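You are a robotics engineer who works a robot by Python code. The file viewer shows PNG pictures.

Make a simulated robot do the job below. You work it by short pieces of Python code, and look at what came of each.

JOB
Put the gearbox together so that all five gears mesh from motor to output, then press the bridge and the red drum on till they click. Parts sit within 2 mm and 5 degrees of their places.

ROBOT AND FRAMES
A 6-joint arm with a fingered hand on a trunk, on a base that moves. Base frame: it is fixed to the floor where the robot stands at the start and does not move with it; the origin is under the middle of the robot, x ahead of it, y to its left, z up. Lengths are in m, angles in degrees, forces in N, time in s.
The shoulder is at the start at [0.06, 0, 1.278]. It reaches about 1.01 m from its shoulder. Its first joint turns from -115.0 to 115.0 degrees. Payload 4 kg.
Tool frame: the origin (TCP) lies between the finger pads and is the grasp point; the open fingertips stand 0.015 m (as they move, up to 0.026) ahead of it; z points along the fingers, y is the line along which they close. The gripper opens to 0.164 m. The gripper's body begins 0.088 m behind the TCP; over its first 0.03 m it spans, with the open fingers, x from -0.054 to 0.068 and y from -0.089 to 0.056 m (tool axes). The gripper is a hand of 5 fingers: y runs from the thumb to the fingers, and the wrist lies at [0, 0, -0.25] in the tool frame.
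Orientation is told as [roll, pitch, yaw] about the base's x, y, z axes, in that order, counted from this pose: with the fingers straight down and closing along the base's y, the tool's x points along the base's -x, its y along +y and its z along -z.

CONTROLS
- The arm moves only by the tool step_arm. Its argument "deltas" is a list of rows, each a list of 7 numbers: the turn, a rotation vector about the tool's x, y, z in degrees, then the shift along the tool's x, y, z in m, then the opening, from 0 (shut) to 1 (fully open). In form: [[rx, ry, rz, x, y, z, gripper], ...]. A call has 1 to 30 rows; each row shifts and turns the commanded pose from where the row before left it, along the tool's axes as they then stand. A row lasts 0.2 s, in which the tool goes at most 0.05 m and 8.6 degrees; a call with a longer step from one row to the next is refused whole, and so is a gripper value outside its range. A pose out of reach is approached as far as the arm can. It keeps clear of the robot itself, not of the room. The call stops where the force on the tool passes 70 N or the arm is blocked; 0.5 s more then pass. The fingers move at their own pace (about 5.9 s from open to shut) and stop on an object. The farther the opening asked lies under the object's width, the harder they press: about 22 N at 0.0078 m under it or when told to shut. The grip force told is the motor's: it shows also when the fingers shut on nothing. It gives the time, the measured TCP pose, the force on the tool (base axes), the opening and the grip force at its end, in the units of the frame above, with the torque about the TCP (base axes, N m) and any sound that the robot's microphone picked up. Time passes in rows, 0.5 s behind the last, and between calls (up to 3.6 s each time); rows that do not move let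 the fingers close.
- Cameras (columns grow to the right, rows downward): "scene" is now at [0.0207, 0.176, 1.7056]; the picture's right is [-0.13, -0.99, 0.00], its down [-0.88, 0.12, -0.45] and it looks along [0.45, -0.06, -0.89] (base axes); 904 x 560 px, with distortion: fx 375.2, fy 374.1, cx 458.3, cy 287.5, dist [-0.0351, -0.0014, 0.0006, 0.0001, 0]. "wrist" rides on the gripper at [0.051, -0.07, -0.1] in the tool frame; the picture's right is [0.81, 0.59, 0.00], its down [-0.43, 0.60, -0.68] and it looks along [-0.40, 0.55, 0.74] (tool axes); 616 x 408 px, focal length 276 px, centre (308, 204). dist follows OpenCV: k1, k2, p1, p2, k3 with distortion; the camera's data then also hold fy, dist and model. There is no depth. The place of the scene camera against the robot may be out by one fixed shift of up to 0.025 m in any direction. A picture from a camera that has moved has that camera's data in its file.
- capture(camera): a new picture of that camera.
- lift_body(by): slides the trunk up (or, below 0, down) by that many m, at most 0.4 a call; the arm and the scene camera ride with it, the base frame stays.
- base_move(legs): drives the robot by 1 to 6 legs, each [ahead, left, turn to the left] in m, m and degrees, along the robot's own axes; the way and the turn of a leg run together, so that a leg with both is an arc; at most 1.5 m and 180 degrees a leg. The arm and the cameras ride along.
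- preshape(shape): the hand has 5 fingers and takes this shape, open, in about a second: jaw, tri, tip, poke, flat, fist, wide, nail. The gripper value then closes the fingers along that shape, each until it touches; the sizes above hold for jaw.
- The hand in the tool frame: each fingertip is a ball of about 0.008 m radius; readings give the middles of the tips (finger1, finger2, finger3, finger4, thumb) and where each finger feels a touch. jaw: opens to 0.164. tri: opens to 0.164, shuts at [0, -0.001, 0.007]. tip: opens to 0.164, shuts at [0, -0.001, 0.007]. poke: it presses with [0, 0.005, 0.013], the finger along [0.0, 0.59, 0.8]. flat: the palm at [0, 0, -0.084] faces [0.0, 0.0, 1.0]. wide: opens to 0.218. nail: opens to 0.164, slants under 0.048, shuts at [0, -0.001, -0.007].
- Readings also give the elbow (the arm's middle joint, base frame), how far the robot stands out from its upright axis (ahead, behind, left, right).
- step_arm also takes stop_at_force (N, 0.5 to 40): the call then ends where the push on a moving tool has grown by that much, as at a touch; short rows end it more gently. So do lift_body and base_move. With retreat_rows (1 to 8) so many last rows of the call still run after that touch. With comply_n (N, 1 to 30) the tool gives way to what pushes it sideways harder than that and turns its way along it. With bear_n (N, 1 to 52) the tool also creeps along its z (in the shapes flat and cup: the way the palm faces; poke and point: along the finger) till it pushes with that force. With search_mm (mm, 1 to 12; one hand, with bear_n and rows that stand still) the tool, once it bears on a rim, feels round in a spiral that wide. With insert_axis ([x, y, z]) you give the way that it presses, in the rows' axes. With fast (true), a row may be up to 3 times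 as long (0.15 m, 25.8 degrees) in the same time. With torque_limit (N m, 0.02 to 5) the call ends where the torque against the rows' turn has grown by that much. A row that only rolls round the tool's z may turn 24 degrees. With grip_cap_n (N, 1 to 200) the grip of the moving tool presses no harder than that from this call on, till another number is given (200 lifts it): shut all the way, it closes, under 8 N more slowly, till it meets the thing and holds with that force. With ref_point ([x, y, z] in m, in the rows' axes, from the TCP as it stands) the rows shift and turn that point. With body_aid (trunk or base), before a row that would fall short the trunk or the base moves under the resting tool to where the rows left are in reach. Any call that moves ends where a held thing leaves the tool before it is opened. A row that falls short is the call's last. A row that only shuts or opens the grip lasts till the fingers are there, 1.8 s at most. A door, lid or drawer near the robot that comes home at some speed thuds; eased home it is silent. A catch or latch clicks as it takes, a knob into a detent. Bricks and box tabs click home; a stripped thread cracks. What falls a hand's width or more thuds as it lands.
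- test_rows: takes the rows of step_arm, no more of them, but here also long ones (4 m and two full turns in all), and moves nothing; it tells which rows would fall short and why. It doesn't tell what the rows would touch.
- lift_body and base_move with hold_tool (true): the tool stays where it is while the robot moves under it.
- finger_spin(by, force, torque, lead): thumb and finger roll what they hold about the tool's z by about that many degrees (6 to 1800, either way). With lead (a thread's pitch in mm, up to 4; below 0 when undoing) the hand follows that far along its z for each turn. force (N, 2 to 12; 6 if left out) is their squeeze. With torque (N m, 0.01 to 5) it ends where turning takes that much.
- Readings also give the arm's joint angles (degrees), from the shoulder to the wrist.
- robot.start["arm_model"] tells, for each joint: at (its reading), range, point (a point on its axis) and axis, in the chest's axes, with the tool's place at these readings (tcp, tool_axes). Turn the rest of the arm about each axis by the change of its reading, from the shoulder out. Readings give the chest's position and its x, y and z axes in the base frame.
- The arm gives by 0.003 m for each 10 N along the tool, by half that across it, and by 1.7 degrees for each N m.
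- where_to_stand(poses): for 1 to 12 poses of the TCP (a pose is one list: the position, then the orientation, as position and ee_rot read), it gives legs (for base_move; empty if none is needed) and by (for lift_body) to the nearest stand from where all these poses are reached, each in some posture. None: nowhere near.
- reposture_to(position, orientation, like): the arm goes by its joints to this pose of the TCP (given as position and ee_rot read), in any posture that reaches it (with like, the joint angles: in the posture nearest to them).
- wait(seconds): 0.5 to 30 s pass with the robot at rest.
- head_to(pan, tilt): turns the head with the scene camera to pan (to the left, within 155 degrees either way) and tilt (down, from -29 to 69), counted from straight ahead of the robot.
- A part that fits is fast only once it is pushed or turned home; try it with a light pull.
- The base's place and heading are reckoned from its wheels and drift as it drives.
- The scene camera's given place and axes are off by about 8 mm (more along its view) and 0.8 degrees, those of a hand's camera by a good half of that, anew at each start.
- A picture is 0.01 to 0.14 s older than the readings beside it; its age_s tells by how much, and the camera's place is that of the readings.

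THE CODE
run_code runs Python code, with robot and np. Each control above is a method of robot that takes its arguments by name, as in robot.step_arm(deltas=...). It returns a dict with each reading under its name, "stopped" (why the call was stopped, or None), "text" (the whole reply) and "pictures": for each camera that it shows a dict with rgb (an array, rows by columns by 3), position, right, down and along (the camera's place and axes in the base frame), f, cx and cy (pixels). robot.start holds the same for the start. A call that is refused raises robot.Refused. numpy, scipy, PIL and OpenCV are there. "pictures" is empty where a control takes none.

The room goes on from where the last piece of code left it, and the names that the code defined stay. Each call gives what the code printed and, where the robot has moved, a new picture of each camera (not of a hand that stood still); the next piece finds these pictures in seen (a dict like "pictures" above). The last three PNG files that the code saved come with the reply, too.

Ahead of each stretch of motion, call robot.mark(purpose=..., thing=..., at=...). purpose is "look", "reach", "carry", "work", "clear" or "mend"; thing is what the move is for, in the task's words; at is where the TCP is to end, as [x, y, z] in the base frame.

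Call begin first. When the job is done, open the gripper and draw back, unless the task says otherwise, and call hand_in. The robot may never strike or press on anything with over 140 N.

Request:
begin()

```text
The code runs in /workdir/runs/start0.
time: 0.0
position: [0.5142, -0.0739, 1.1488]
ee_rot: [-0.1, 0.1, 0.0]
ft_force: [-0.6, -0.7, 0.8]
ft_torque: [0.02, 0.03, 0.01]
finger_gap: 0.164
finger_force: 0.0
shape: jaw
fingertips: [[0.0849, -0.0278, 0.0068], [0.0527, 0.0729, 0.0066], [-0.0534, 0.0723, 0.0072], [-0.0851, -0.0284, 0.0065], [0.0, -0.0901, 0.0067]]
joint angles: [9.3, 12.4, 0.0, 115.0, 0.0, 52.6, -99.3]
elbow: [0.1721, -0.0155, 1.6115]
trunk travel left (down, up): [-0.806, 0.184]
robot x, y, heading: [0.0, 0.0015, 0.1]
stands out: [0.611, 0.308, 0.308, 0.308]
chest position: [0.0016, 0.0008, 1.2783]
chest axes: [[1.0, 0.0, -0.0011], [0.0, 1.0, -0.0006], [0.0011, 0.0006, 1.0]]
head pan, tilt: [-7.6, 62.9]
at 0 s; pictures: scene, wrist
```

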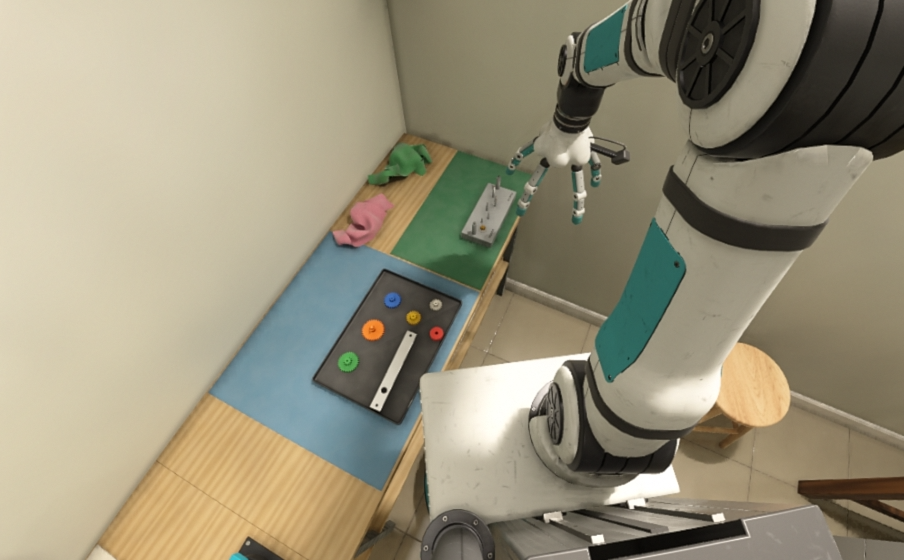

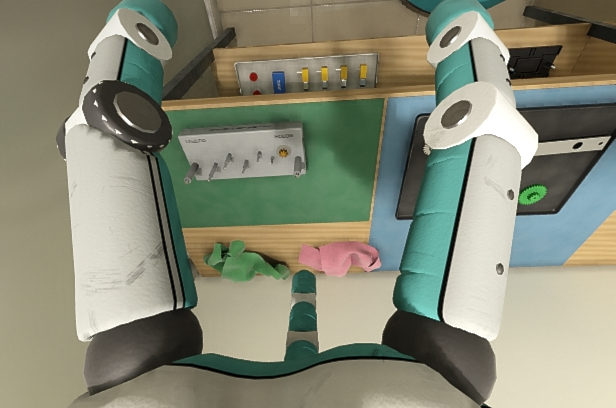

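```python
import numpy as np, cv2, json
from PIL import Image
s=robot.start
print(s.keys())
for k,v in s.items():
    if k not in('pictures',): print(k,':',v)
for c,p in s['pictures'].items():
    print(c,{k:(v if k!='rgb' else v.shape) for k,v in p.items()})
def crop(p,x0,y0,x1,y1,sc,name):
    im=Image.fromarray(p['rgb']).crop((x0,y0,x1,y1)).resize((int((x1-x0)*sc),int((y1-y0)*sc)),Image.BICUBIC); im.save(name)
crop(s['pictures']['scene'],300,250,480,430,6,'a.png')
crop(s['pictures']['scene'],440,160,540,260,10,'b.png')
crop(s['pictures']['wrist'],170,100,320,200,8,'c.png')
```

```text
dict_keys(['stopped', 'text', 'time', 'position', 'ee_rot', 'ft_force', 'ft_torque', 'finger_gap', 'finger_force', 'shape', 'fingertips', 'joint angles', 'elbow', 'trunk travel left (down, up)', 'robot x, y, heading', 'stands out', 'chest position', 'chest axes', 'head pan, tilt', 'pictures', 'arm_model'])
stopped : None
text : time: 0.0
position: [0.5142, -0.0739, 1.1488]
ee_rot: [-0.1, 0.1, 0.0]
ft_force: [-0.6, -0.7, 0.8]
ft_torque: [0.02, 0.03, 0.01]
finger_gap: 0.164
finger_force: 0.0
shape: jaw
fingertips: [[0.0849, -0.0278, 0.0068], [0.0527, 0.0729, 0.0066], [-0.0534, 0.0723, 0.0072], [-0.0851, -0.0284, 0.0065], [0.0, -0.0901, 0.0067]]
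joint angles: [9.3, 12.4, 0.0, 115.0, 0.0, 52.6, -99.3]
elbow: [0.1721, -0.0155, 1.6115]
trunk travel left (down, up): [-0.806, 0.184]
robot x, y, heading: [0.0, 0.0015, 0.1]
stands out: [0.611, 0.308, 0.308, 0.308]
chest position: [0.0016, 0.0008, 1.2783]
chest axes: [[1.0, 0.0, -0.0011], [0.0, 1.0, -0.0006], [0.0011, 0.0006, 1.0]]
head pan, tilt: [-7.6, 62.9]
time : 0.0
position : [0.5142, -0.0739, 1.1488]
ee_rot : [-0.1, 0.1, 0.0]
ft_force : [-0.6, -0.7, 0.8]
ft_torque : [0.02, 0.03, 0.01]
finger_gap : 0.164
finger_force : 0.0
shape : jaw
fingertips : [[0.0849, -0.0278, 0.0068], [0.0527, 0.0729, 0.0066], [-0.0534, 0.0723, 0.0072], [-0.0851, -0.0284, 0.0065], [0.0, -0.0901, 0.0067]]
joint angles : [9.3, 12.4, 0.0, 115.0, 0.0, 52.6, -99.3]
elbow : [0.1721, -0.0155, 1.6115]
trunk travel left (down, up) : [-0.806, 0.184]
robot x, y, heading : [0.0, 0.0015, 0.1]
stands out : [0.611, 0.308, 0.308, 0.308]
chest position : [0.0016, 0.0008, 1.2783]
chest axes : [[1.0, 0.0, -0.0011], [0.0, 1.0, -0.0006], [0.0011, 0.0006, 1.0]]
head pan, tilt : [-7.6, 62.9]
arm_model : {'at': [9.29, 12.41, 0.0, 114.98, -0.01, 52.62, -99.28], 'range': [[-112.0, 112.0], [-18.0, 155.0], [0.0, 0.0], [2.0, 147.0], [-164.0, 164.0], [-81.0, 81.0], [-172.0, 172.0]], 'point': [[0.0587, -0.0007, -0.0996], [0.0586, -0.0008, 0.0004], [0.0809, -0.0045, 0.1038], [0.1706, -0.0194, 0.3367], [0.2954, -0.0397, 0.2892], [0.5111, -0.0749, 0.1225], [0.5112, -0.0748, 0.0525]], 'axis': [[0.0011, 0.0006, -1.0], [0.1614, 0.9869, 0.0008], [0.0, 0.0, 0.0], [0.1614, 0.9869, 0.0008], [0.7848, -0.1279, -0.6064], [0.1613, 0.9869, 0.0007], [0.001, 0.0005, -1.0]], 'slides': [False, False, False, False, False, False, False], 'tcp': [0.5114, -0.0748, -0.1275], 'tool_axes': [[-1.0, 0.0, -0.001], [0.0, 1.0, 0.0005], [0.001, 0.0005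, -1.0]]}
scene {'position': array([0.0207, 0.176 , 1.7056]), 'right': array([-1.329e-01, -9.911e-01,  7.000e-04]), 'down': array([-0.8828,  0.118 , -0.4546]), 'along': array([ 0.4505, -0.0611, -0.8907]), 'f': 375.2, 'cx': 458.3, 'cy': 287.5, 'fy': 374.1, 'dist': array([-0.0351, -0.0014,  0.0006,  0.0001,  0.    ]), 'model': 'radial', 'age_s': 0.036, 'rgb': (560, 904, 3)}
wrist {'position': array([ 0.4639, -0.1431,  1.2487]), 'right': array([-0.8101,  0.5864,  0.0013]), 'down': array([0.4326, 0.5961, 0.6765]), 'along': array([ 0.3959,  0.5485, -0.7365]), 'f': 276.3, 'cx': 308.0, 'cy': 204.0, 'age_s': 0.029, 'rgb': (408, 616, 3)}
at 0 s; pictures: a.png, b.png, c.png
```

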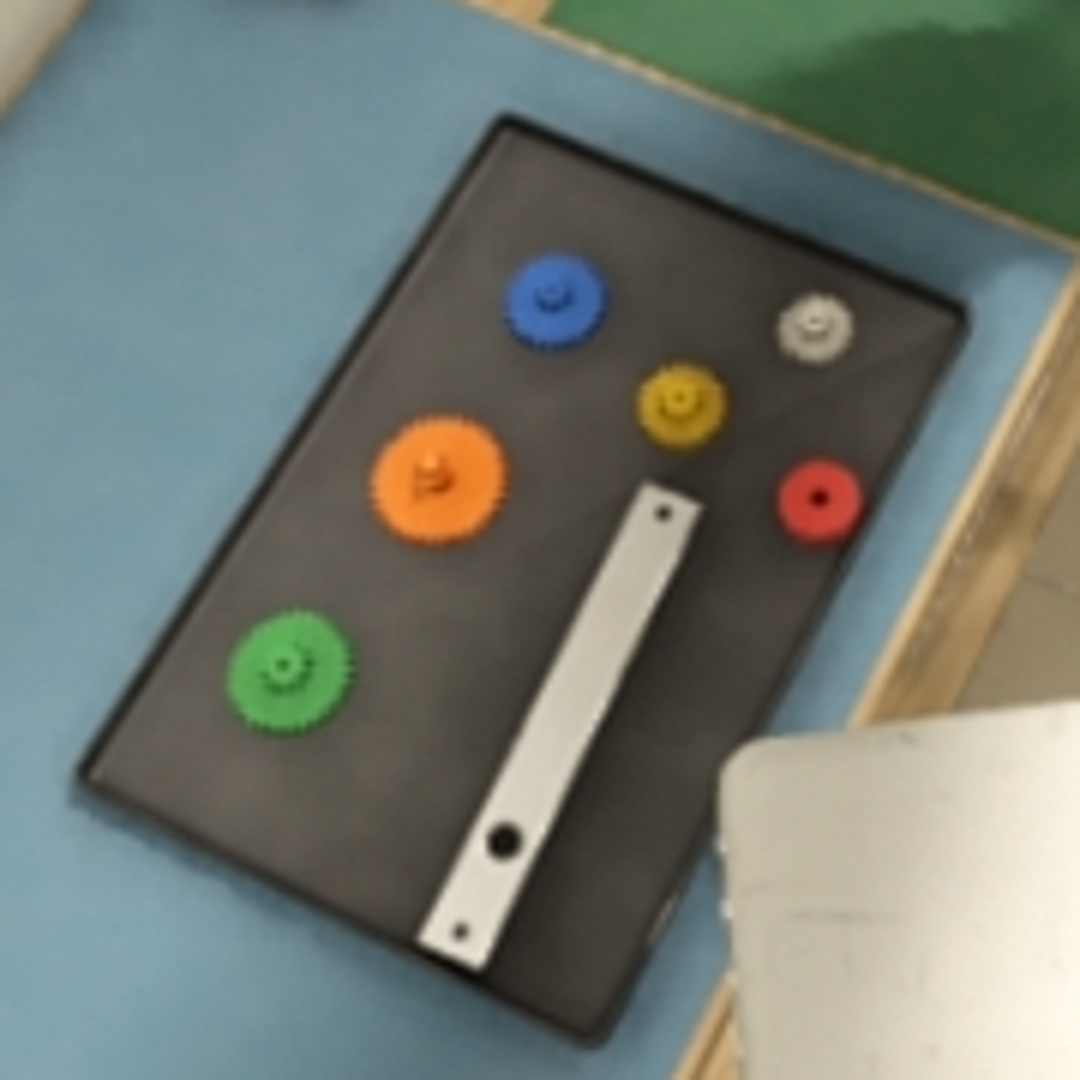

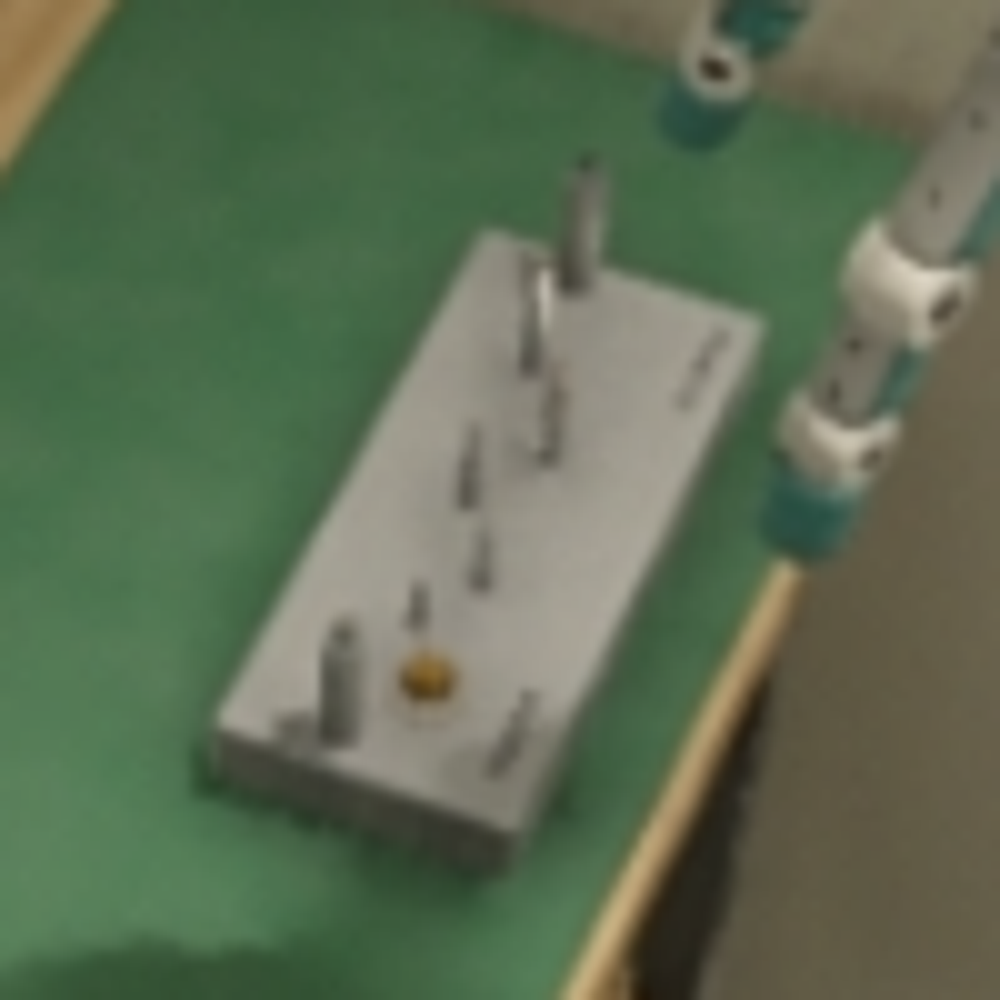

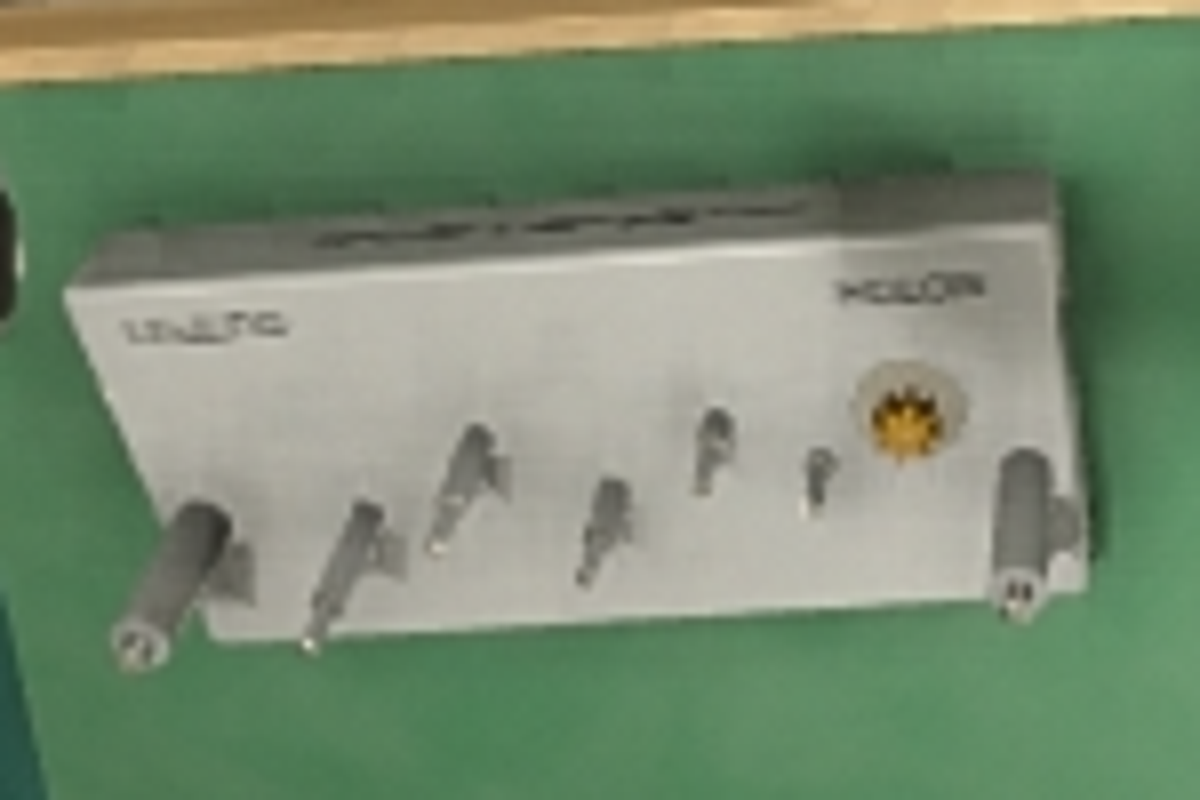

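```python
from scipy.spatial.transform import Rotation as Rot
def ray(p,u,v):
    fx=p['f']; fy=p.get('fy',fx)
    if 'dist' in p and p['dist'] is not None:
        K=np.array([[fx,0,p['cx']],[0,fy,p['cy']],[0,0,1.]])
        xy=cv2.undistortPoints(np.array([[[u,v]]],float),K,np.array(p['dist'],float))[0,0]
    else: xy=[(u-p['cx'])/fx,(v-p['cy'])/fy]
    d=np.array(p['right'])*xy[0]+np.array(p['down'])*xy[1]+np.array(p['along'])
    return np.array(p['position'],float),d/np.linalg.norm(d)
def proj(p,X):
    X=np.atleast_2d(X)-p['position']
    z=X@p['along']; x=X@p['right']/z; y=X@p['down']/z
    if 'dist' in p and p['dist'] is not None:
        k1,k2,p1,p2,k3=p['dist']; r2=x*x+y*y; k=1+k1*r2+k2*r2**2+k3*r2**3
        x,y=x*k+2*p1*x*y+p2*(r2+2*x*x), y*k+p1*(r2+2*y*y)+2*p2*x*y
    return np.c_[p['f']*x+p['cx'],p.get('fy',p['f'])*y+p['cy']]
def onz(p,u,v,z):
    o,d=ray(p,u,v); return o+d*(z-o[2])/d[2]
def tri(rays):
    A=np.zeros((3,3));b=np.zeros(3)
    for o,d in rays:
        M=np.eye(3)-np.outer(d,d);A+=M;b+=M@o
    X=np.linalg.solve(A,b)
    return X,[np.linalg.norm(np.cross(X-o,d)) for o,d in rays]
np.set_printoptions(precision=4,suppress=True,linewidth=160)
S0=s['pictures']['scene'];W0=s['pictures']['wrist']
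B=lambda x,y:(440+x/10,160+y/10); C=lambda x,y:(170+x/8,100+y/8)
pairs={'c_out_front':((765,320),(65,292)),'c_mot_front':((522,835),(1050,228)),'c_mot_back':((215,722),(1087,592)),'c_out_back':((485,230),(215,642)),
'pinion':((427,675),(907,428)),'postM':((345,628),(1018,608)),'postO':((590,160),(132,660))}
for k,(a,b) in pairs.items():
    print(k,*tri([ray(S0,*B(*a)),ray(W0,*C(*b))]))
print('green',tri([ray(S0,300+283/6,250+665/6),ray(W0,533,196)]))
print('bridge hole',tri([ray(S0,300+505/6,250+842/6),ray(W0,578,146)]))
print('table edge mat',tri([ray(S0,481,291),ray(W0,386,98)]))
```

```text
c_out_front [ 0.7412 -0.0907  0.8652] [np.float64(0.0064393810758721194), np.float64(0.0064393810758719165)]
c_mot_front [0.5835 0.0113 0.852 ] [np.float64(0.009069797337231634), np.float64(0.00906979733723173)]
c_mot_back [0.6307 0.0875 0.8515] [np.float64(0.007194556425739506), np.float64(0.007194556425739536)]
c_out_back [ 0.7894 -0.0174  0.8611] [np.float64(0.006177268951077352), np.float64(0.006177268951077465)]
pinion [0.6326 0.0281 0.8597] [np.float64(0.007016467827846862), np.float64(0.007016467827846649)]
postM [0.6223 0.054  0.9001] [np.float64(0.007299447734720079), np.float64(0.007299447734720012)]
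postO [ 0.7644 -0.0399  0.9113] [np.float64(0.004810056203003902), np.float64(0.004810056203003957)]
green (array([0.3077, 0.4084, 0.8317]), [np.float64(0.005600637834338283), np.float64(0.005600637834338185)])
bridge hole (array([0.2275, 0.3254, 0.8304]), [np.float64(0.007256237989144933), np.float64(0.007256237989145119)])
table edge mat (array([0.4585, 0.0613, 0.8177]), [np.float64(0.007837513853610608), np.float64(0.00783751385361068)])
at 0 s; pictures: none, as the robot has not moved
```

```python
zp=0.855
base={'postM':(1025,470),'motor':(909,405),'s1':(820,460),'s2':(717,420),'s3':(612,490),'s4':(478,438),'s5':(367,515),'postO':(205,525)}
P={k:onz(W0,*C(*v),zp) for k,v in base.items()}
ks=list(P)
for k in ks: print(k,P[k])
for a,b in zip(ks[:-1],ks[1:]): print(a,b,np.linalg.norm(P[a]-P[b]))
print('posts',np.linalg.norm(P['postM']-P['postO']))
A=lambda x,y:(300+x/6,250+y/6)
g={'white':((815,328),39),'yellow':((682,406),46),'blue':((555,302),53),'green':((290,672),63),'orange':((440,480),69),'red':((820,502),43),'b1':((663,513),7),'b2':((505,842),18),'b3':((460,931),7)}
G={}
for k,((x,y),r) in g.items():
    c=onz(S0,*A(x,y),0.828); e=onz(S0,*A(x+r,y),0.828); G[k]=c; print(k,c,2*np.linalg.norm(c-e))
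print(np.linalg.norm(G['b1']-G['b3']),np.linalg.norm(G['b2']-G['b3']))
print('wrist white',onz(W0,428,150,0.828),'green',onz(W0,533,195,0.828),onz(W0,578,146,0.828),onz(W0,604,145,0.828))
def Rt(r):
    return Rot.from_euler('xyz',r['ee_rot'],degrees=True).as_matrix()@np.diag([-1,1,-1.])
tips=np.array(s['position'])+np.array(s['fingertips'])@Rt(s).T
print(proj(S0,tips)); print(proj(W0,tips))
crop(S0,490,120,640,240,7,'a.png')
crop(W0,380,60,616,240,5,'b.png')
```

```text
postM [0.6284 0.0567 0.855 ]
motor [0.6381 0.0301 0.855 ]
s1 [0.6616 0.0295 0.855 ]
s2 [0.6725 0.0096 0.855 ]
s3 [0.7022 0.0093 0.855 ]
s4 [ 0.7156 -0.0163  0.855 ]
s5 [ 0.749  -0.0168  0.855 ]
postO [ 0.7791 -0.0355  0.855 ]
postM motor 0.02825519055961914
motor s1 0.0235275323004291
s1 s2 0.022614681149316435
s2 s3 0.02971139495224361
s3 s4 0.02891323564600929
s4 s5 0.033416725399972806
s5 postO 0.035378233156734155
posts 0.17663342945469107
white [0.4231 0.1795 0.828 ] 0.0333645977140646
yellow [0.3946 0.2388 0.828 ] 0.03872130519864177
blue [0.4501 0.2892 0.828 ] 0.04571526280711406
green [0.3006 0.4033 0.828 ] 0.05048635459460508
orange [0.3747 0.341  0.828 ] 0.057353217701545646
red [0.3443 0.1859 0.828 ] 0.03542854510323654
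b1 [0.3481 0.2504 0.828 ] 0.005761496840025681
b2 [0.2222 0.3211 0.828 ] 0.013893554694970615
b3 [0.1909 0.3396 0.828 ] 0.005316651711666032
0.18077113523446897 0.036392317753621534
wrist white [0.4443 0.1897 0.828 ] green [0.3096 0.416  0.828 ] [0.2306 0.3347 0.828 ] [0.194  0.3588 0.828 ]
[[575.4479 214.7915]
 [519.566  206.8079]
 [508.906  166.3612]
 [553.1601 150.5995]
 [593.7205 178.106 ]]
[[472.8556   6.9745]
 [459.3281 224.5913]
 [306.3672 283.0958]
 [154.2938 223.3912]
 [138.9137   4.4329]]
at 0 s; pictures: a.png, b.png
```

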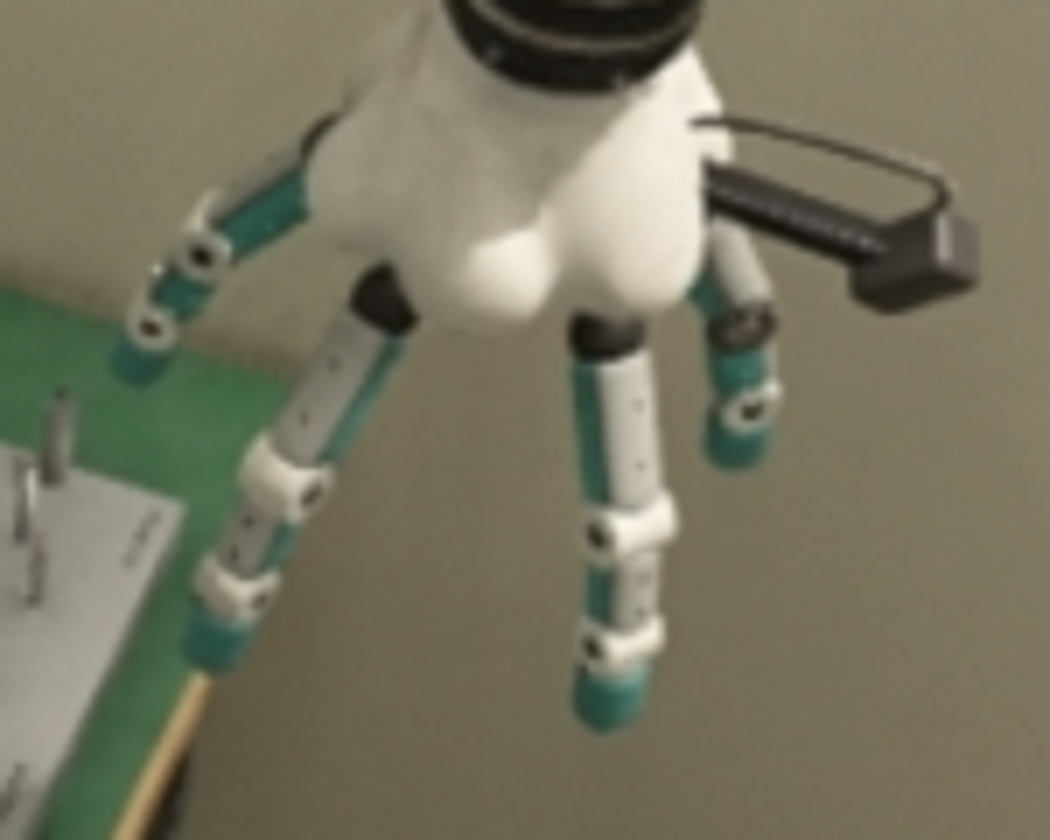

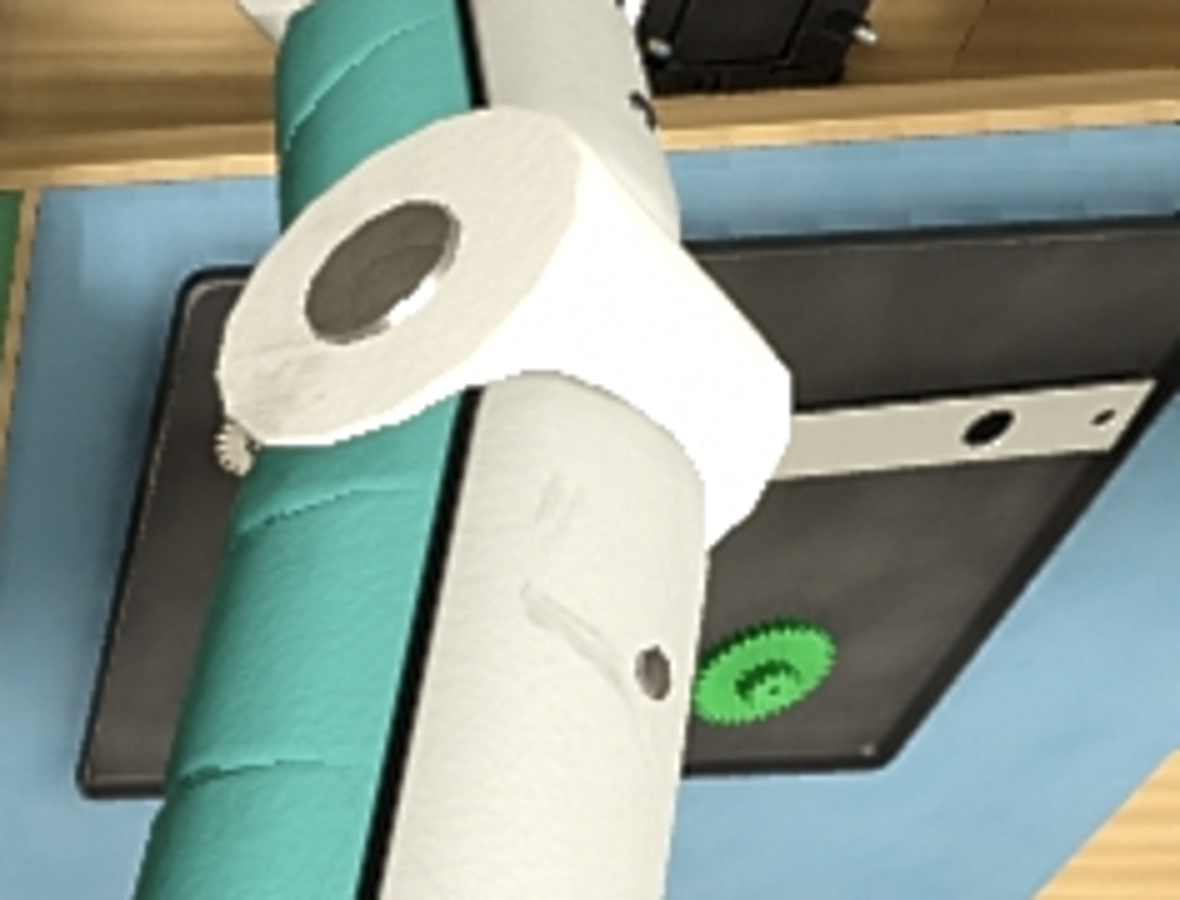

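```python
import pickle
D0=np.diag([-1,1,-1.])
def Ryaw(y,roll=0,pitch=0): return Rot.from_euler('xyz',[roll,pitch,y],degrees=True).as_matrix()@D0
last=s; VIEWS=[]; 
def keep(r,tag):
    global last
    last=r
    if r.get('pictures') and 'wrist' in r['pictures']:
        VIEWS.append(dict(tag=tag,pic=r['pictures']['wrist'],scene=r['pictures'].get('scene'),pos=np.array(r['position']),rot=np.array(r['ee_rot']),tips=np.array(r['fingertips']),j=np.array(r['joint angles'])))
keep(s,'start')
def brief(r):
    print({k:v for k,v in r.items() if k not in('pictures','text','chest axes','stands out','head pan, tilt','elbow','robot x, y, heading','trunk travel left (down, up)','arm_model')})
def rows_from(poses,p0,R0):
    rows=[];p=np.array(p0,float);R=R0
    for q,Q,g in poses:
        rv=Rot.from_matrix(R.T@Q).as_rotvec(degrees=True); d=R.T@(np.array(q)-p)
        rows.append([*map(float,rv),*map(float,d),float(g)]);p=np.array(q);R=Q
    return rows
def path(pts,R0,R1,g0,g1,step=0.035,rstep=6.5,n=None,smooth=True):
    pts=np.array(pts,float)
    if len(pts)>2 and smooth:
        for _ in range(4):
            new=[pts[0]]
            for a,b in zip(pts[:-1],pts[1:]): new+= [0.75*a+0.25*b,0.25*a+0.75*b]
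            new.append(pts[-1]);pts=np.array(new)
    L=np.r_[0,np.cumsum(np.linalg.norm(np.diff(pts,axis=0),axis=1))]
    rv=Rot.from_matrix(R0.T@R1).as_rotvec()
    if n is None: n=int(max(2,np.ceil(1.3*L[-1]/step),np.ceil(1.3*np.degrees(np.linalg.norm(rv))/rstep)))
    out=[]
    for i in range(1,n+1):
        t=i/n; u=0.5*t+0.5*(3*t*t-2*t**3)
        q=np.array([np.interp(u*L[-1],L,pts[:,k]) for k in range(3)]) if L[-1]>0 else pts[-1]
        out.append((q,R0@Rot.from_rotvec(rv*u).as_matrix(),g1 if g0 is None else g0+(g1-g0)*t))
    return out
def go(pts,R1,g,tag,step=0.035,n=None,g0=None,hold=0,**kw):
    p0=np.array(last['position']);R0=Rt(last)
    pts=np.atleast_2d(pts)
    ps=path(np.vstack([p0,pts]),R0,R1,g0,g,step=step,n=n); ps+= [ps[-1]]*hold
    r=robot.step_arm(deltas=rows_from(ps,p0,R0),**kw); keep(r,tag); brief(r); return r
for q,y in [((0.40,0.245,0.84),0),((0.31,0.41,0.84),0),((0.749,-0.017,0.885),0),((0.28,0.305,0.835),-29.5),((0.78,-0.036,0.91),149)]:
    print(q,robot.test_rows(deltas=rows_from([(q,Ryaw(y),0.3)],s['position'],Rt(s)))['text'])
robot.mark(purpose='reach',thing='yellow gear',at=[0.405,0.235,0.95])
r=robot.preshape(shape='tri'); keep(r,'tri'); brief(r)
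r=go([0.475,0.06,1.04],Ryaw(0),0.3,'way1')
```

```text
(0.4, 0.245, 0.84) every row is in reach
fingertips at the last pose, as now bent (base frame): [[0.314, 0.217, 0.834], [0.346, 0.318, 0.834], [0.452, 0.318, 0.834], [0.484, 0.217, 0.834], [0.399, 0.155, 0.834]]
(0.31, 0.41, 0.84) every row is in reach
fingertips at the last pose, as now bent (base frame): [[0.224, 0.382, 0.834], [0.256, 0.483, 0.834], [0.362, 0.483, 0.835], [0.394, 0.382, 0.834], [0.309, 0.32, 0.834]]
(0.749, -0.017, 0.885) every row is in reach
fingertips at the last pose, as now bent (base frame): [[0.663, -0.045, 0.879], [0.695, 0.056, 0.879], [0.801, 0.056, 0.88], [0.833, -0.045, 0.879], [0.748, -0.107, 0.879]]
(0.28, 0.305, 0.835) every row is in reach
fingertips at the last pose, as now bent (base frame): [[0.191, 0.323, 0.829], [0.269, 0.395, 0.829], [0.361, 0.343, 0.829], [0.339, 0.239, 0.829], [0.235, 0.227, 0.829]]
(0.78, -0.036, 0.91) would fall short: row 1 (row 1: joint 6 at its end (1 is at the shoulder); short by 0.166 m and 70.0 degrees; another posture of the arm reaches the last pose; with body_aid the robot looks for a place from which the rows are in reach)
fingertips at the last pose, as now bent (base frame): [[0.866, -0.056, 0.904], [0.787, -0.126, 0.904], [0.696, -0.071, 0.904], [0.72, 0.032, 0.904], [0.825, 0.041, 0.905]]
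{'stopped': None, 'time': 0.9, 'position': [0.5143, -0.074, 1.1489], 'ee_rot': [-0.2, 0.1, 0.0], 'ft_force': [0.4, -0.8, 0.6], 'ft_torque': [-0.02, 0.0, 0.02], 'finger_gap': 0.164, 'finger_force': 0.0, 'shape': 'tri', 'fingertips': [[0.1116, -0.0358, -0.0101], [0.0527, 0.0729, 0.0066], [-0.0534, 0.0723, 0.0072], [-0.1119, -0.0367, -0.0103], [0.0, -0.0901, 0.0067]], 'joint angles': [9.3, 12.5, 0.0, 114.9, -0.1, 52.7, -99.2], 'chest position': [0.0017, 0.0008, 1.2783]}
{'stopped': None, 'time': 3.5, 'position': [0.4733, 0.0611, 1.0411], 'ee_rot': [-0.2, 0.1, 0.0], 'ft_force': [0.6, -0.3, -0.7], 'ft_torque': [-0.03, 0.0, -0.03], 'finger_gap': 0.0499, 'finger_force': 0.1, 'shape': 'tri', 'fingertips': [[0.1116, -0.0358, -0.0101], [0.0182, 0.0243, 0.0053], [-0.0181, 0.0241, 0.0045], [-0.1119, -0.0367, -0.0103], [0.0, -0.0322, 0.0071]], 'joint angles': [-8.3, 19.0, 0.0, 125.7, 0.0, 35.4, -81.7], "joints allow a turn about the tool's z of": [250.0, -90.0], 'chest position': [0.0015, 0.0013, 1.2783]}
at 4 s; pictures: scene, wrist
```

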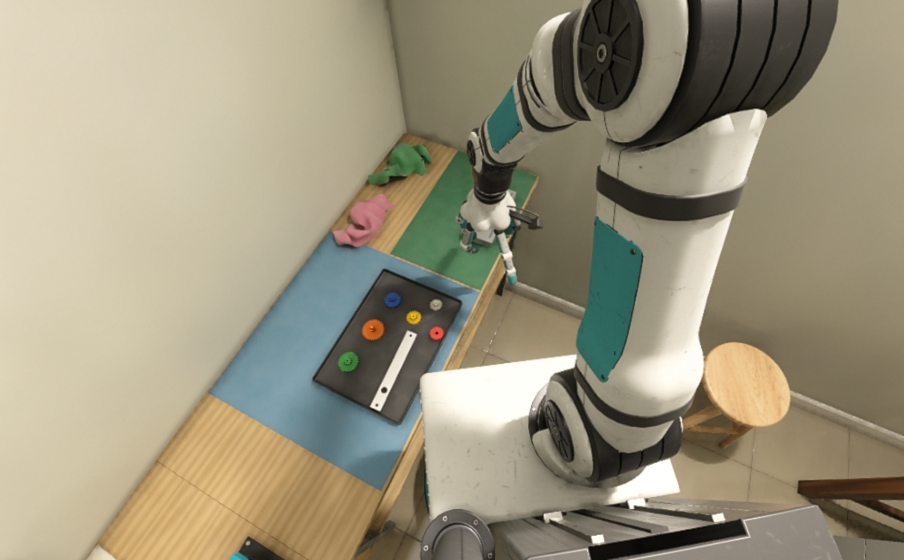

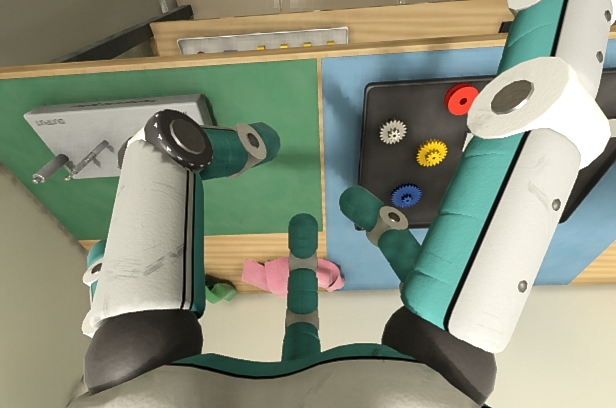

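```python
print([ (v['tag']) for v in VIEWS], seen.keys())
W1=VIEWS[-1]['pic']
crop(W1,360,70,500,220,7,'a.png')
crop(W1,10,80,160,200,7,'b.png')
for v in VIEWS:
    R=Rt({'ee_rot':v['rot']});p=v['pic']
    print(R.T@(p['position']-v['pos']),R.T@p['right'],R.T@p['down'],R.T@p['along'],p['age_s'],p['position'])
p=seen['wrist'];print(p['position'],p['right'],p['down'],p['along'])
print(tri([ray(W0,*C(65,292)),ray(W1,23.5,113.5)]))
for k,uv in dict(white=(392.5,132),yellow=(432,153),blue=(406,196),red=(463,99)).items(): print(k,onz(W1,*uv,0.828))
```

```text
['start'] dict_keys(['scene', 'wrist'])
[ 0.0505 -0.0694 -0.0997] [ 0.8101  0.5864 -0.0009] [-0.4314  0.5949 -0.6783] [-0.3972  0.5498  0.7348] 0.029 [ 0.4639 -0.1431  1.2487]
[ 0.4233 -0.0085  1.1397] [-0.8097  0.5869 -0.0002] [0.4324 0.5969 0.6758] [ 0.3967  0.5471 -0.7371]
(array([ 0.4639, -0.1431,  1.2487]), [np.float64(2.39489097212172e-16), np.float64(2.833645642481377e-16)])
white [0.4802 0.1209 0.828 ]
yellow [0.4407 0.1998 0.828 ]
blue [0.5174 0.2685 0.828 ]
red [0.3694 0.1327 0.828 ]
at 4 s; pictures: a.png, b.png
```

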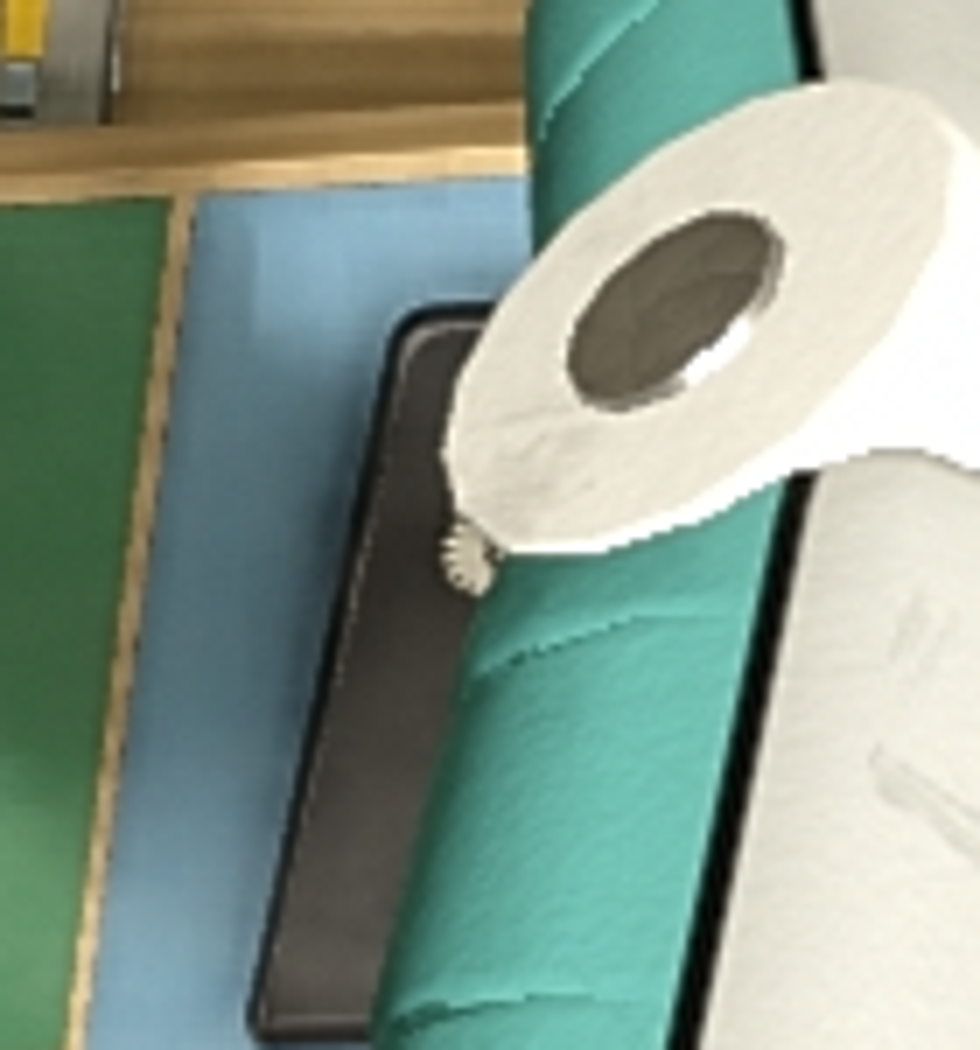

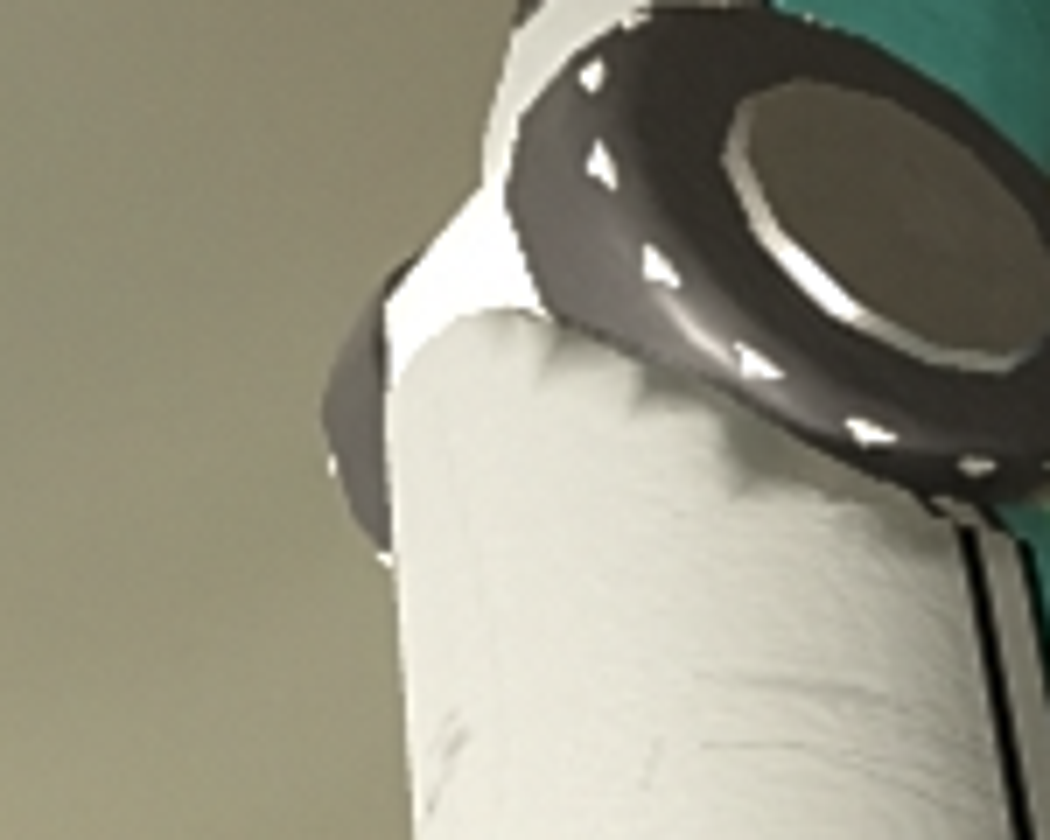

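```python
def snap(tag):
    r=robot.capture(camera='wrist')
    src=r if 'position' in r else last
    VIEWS.append(dict(tag=tag,pic=r['pictures']['wrist'],pos=np.array(src['position']),rot=np.array(src['ee_rot']),tips=np.array(src['fingertips']),j=np.array(src['joint angles'])))
    return r
def keep(r,tag):
    global last
    last=r; snap(tag)
r=snap('way1'); print(r['text'])
W1=VIEWS[-1]['pic']
crop(W1,360,70,500,220,7,'a.png')
crop(W1,10,80,160,200,7,'b.png')
for v in VIEWS:
    R=Rt({'ee_rot':v['rot']});p=v['pic']
    print(R.T@(p['position']-v['pos']),R.T@p['right'],R.T@p['down'],R.T@p['along'],p['age_s'],p['position'])
print(np.abs(W1['rgb'].astype(int)-seen['wrist']['rgb']).mean())
print(tri([ray(W0,*C(65,292)),ray(W1,23.5,113.5)]))
for k,uv in dict(white=(392.5,132),yellow=(432,153),blue=(406,196),red=(463,99)).items(): print(k,onz(W1,*uv,0.828))
```

```text
taken
[ 0.0505 -0.0694 -0.0997] [ 0.8101  0.5864 -0.0009] [-0.4314  0.5949 -0.6783] [-0.3972  0.5498  0.7348] 0.029 [ 0.4639 -0.1431  1.2487]
[ 0.0502 -0.0699 -0.0983] [ 0.8097  0.5869 -0.0004] [-0.4312  0.5945 -0.6786] [-0.398   0.5497  0.7345] 0.042 [ 0.4233 -0.0085  1.1397]
2.9666571173924114
(array([ 0.7659, -0.0867,  0.8401]), [np.float64(0.0018150252968683897), np.float64(0.0018150252968685556)])
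white [0.4357 0.1864 0.828 ]
yellow [0.4065 0.2448 0.828 ]
blue [0.4633 0.2955 0.828 ]
red [0.3537 0.1952 0.828 ]
at 4 s; pictures: a.png, b.png
```

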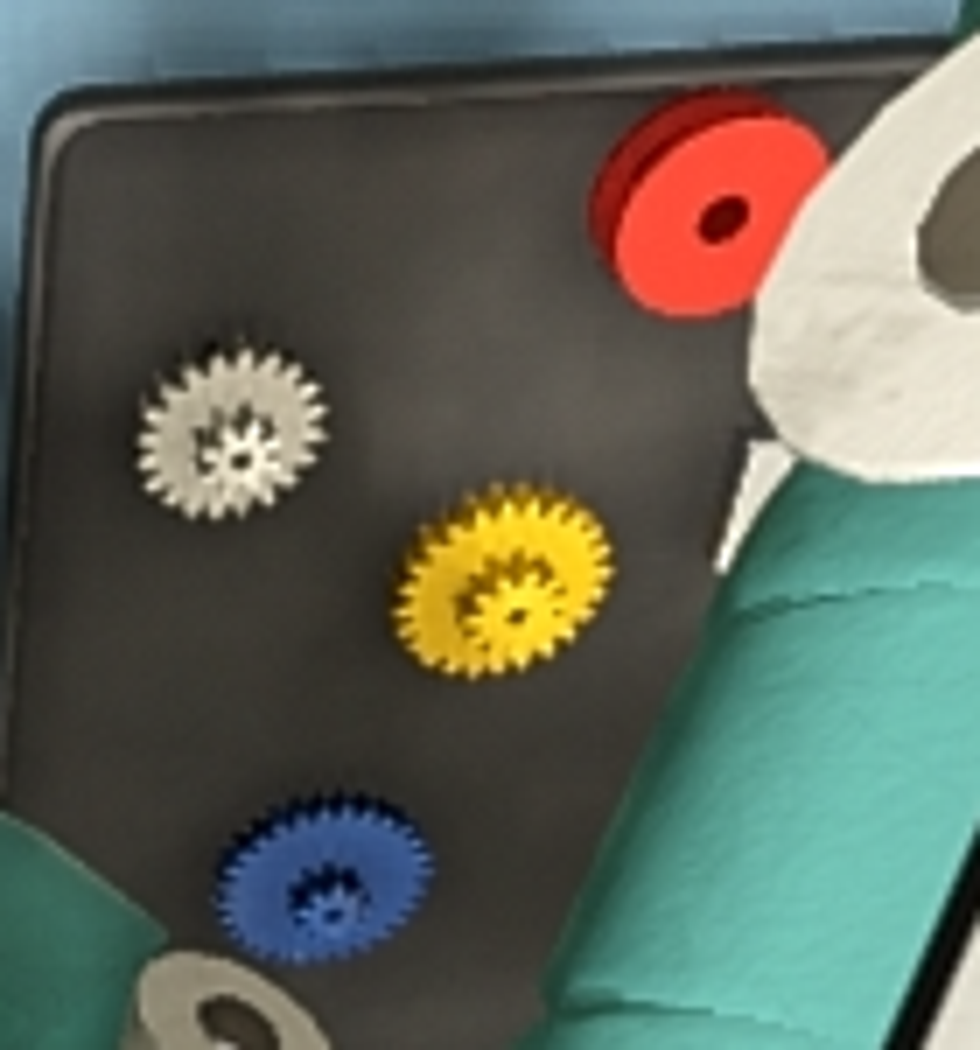

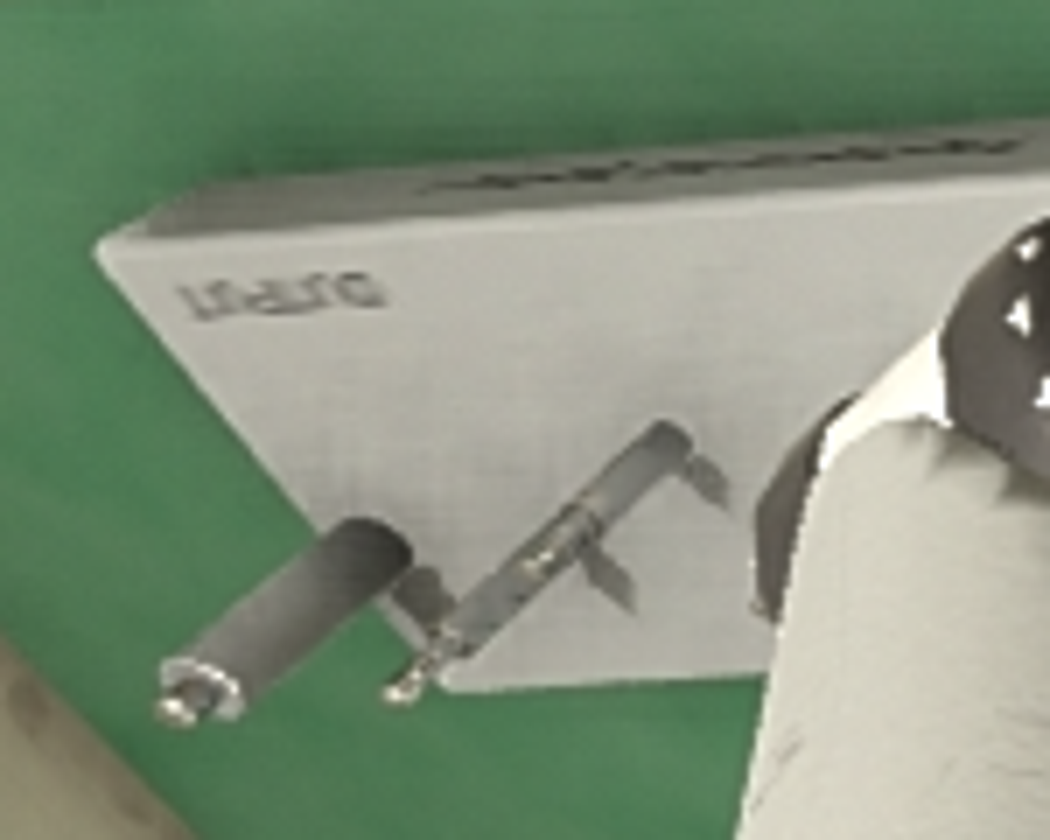

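```python
CAM_T=Rt(s).T@(W0['position']-np.array(s['position']))
def camR(p):
    M=np.c_[p['right'],p['down'],p['along']]; u,_,vt=np.linalg.svd(M); return u@vt
CAM_R=Rt(s).T@camR(W0)
robot.mark(purpose='reach',thing='yellow gear',at=[0.407,0.246,0.872])
r=go([0.425,0.195,0.935],Ryaw(-18),0.3,'way2')
r=go([0.407,0.246,0.872],Ryaw(-31),0.3,'hoverY')
for v in VIEWS:
    R=Rt({'ee_rot':v['rot']});p=v['pic']
    print(v['tag'],R.T@(p['position']-v['pos']),R.T@p['right'],R.T@p['down'],R.T@p['along'],p['age_s'],p['position'])
crop(VIEWS[-2]['pic'],0,0,616,408,2,'a.png')
```

```text
{'stopped': None, 'time': 5.5, 'position': [0.4255, 0.1959, 0.9351], 'ee_rot': [0.2, 0.0, -17.9], 'ft_force': [-0.1, -0.7, 0.0], 'ft_torque': [-0.02, 0.0, -0.01], 'finger_gap': 0.0489, 'finger_force': 0.1, 'shape': 'tri', 'fingertips': [[0.1126, -0.0372, -0.0109], [0.0188, 0.0263, 0.0067], [-0.0195, 0.0269, 0.0068], [-0.1134, -0.0368, -0.0116], [-0.0003, -0.0329, 0.0061]], 'joint angles': [-27.9, 33.8, 0.0, 124.9, 0.7, 21.0, -44.8], "joints allow a turn about the tool's z of": [210.0, -130.0], 'chest position': [0.0021, 0.0018, 1.2782]}
{'stopped': None, 'time': 6.7, 'position': [0.4081, 0.2452, 0.873], 'ee_rot': [0.3, 0.0, -31.2], 'ft_force': [-0.4, -0.4, 0.9], 'ft_torque': [0.0, -0.02, -0.02], 'finger_gap': 0.0489, 'finger_force': 0.0, 'shape': 'tri', 'fingertips': [[0.1126, -0.0372, -0.0109], [0.0188, 0.0263, 0.0067], [-0.0195, 0.0269, 0.0068], [-0.1134, -0.0368, -0.0116], [-0.0003, -0.0329, 0.0061]], 'joint angles': [-35.0, 44.4, 0.0, 119.8, 0.7, 15.4, -24.5], "joints allow a turn about the tool's z of": [190.0, -150.0], 'chest position': [0.0005, 0.0023, 1.2782]}
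start [ 0.0505 -0.0694 -0.0997] [ 0.8101  0.5864 -0.0009] [-0.4314  0.5949 -0.6783] [-0.3972  0.5498  0.7348] 0.029 [ 0.4639 -0.1431  1.2487]
way1 [ 0.0502 -0.0699 -0.0983] [ 0.8097  0.5869 -0.0004] [-0.4312  0.5945 -0.6786] [-0.398   0.5497  0.7345] 0.042 [ 0.4233 -0.0085  1.1397]
way2 [ 0.0497 -0.0696 -0.0992] [ 0.8084  0.5886 -0.0009] [-0.4334  0.5941 -0.6777] [-0.3984  0.5483  0.7354] 0.028 [0.3567 0.1446 1.0341]
hoverY [ 0.052  -0.0687 -0.099 ] [ 0.8101  0.5864 -0.0014] [-0.4325  0.5957 -0.6768] [-0.3961  0.5489  0.7362] 0.029 [0.3278 0.2129 0.9716]
at 7 s; pictures: scene, wrist, a.png
```

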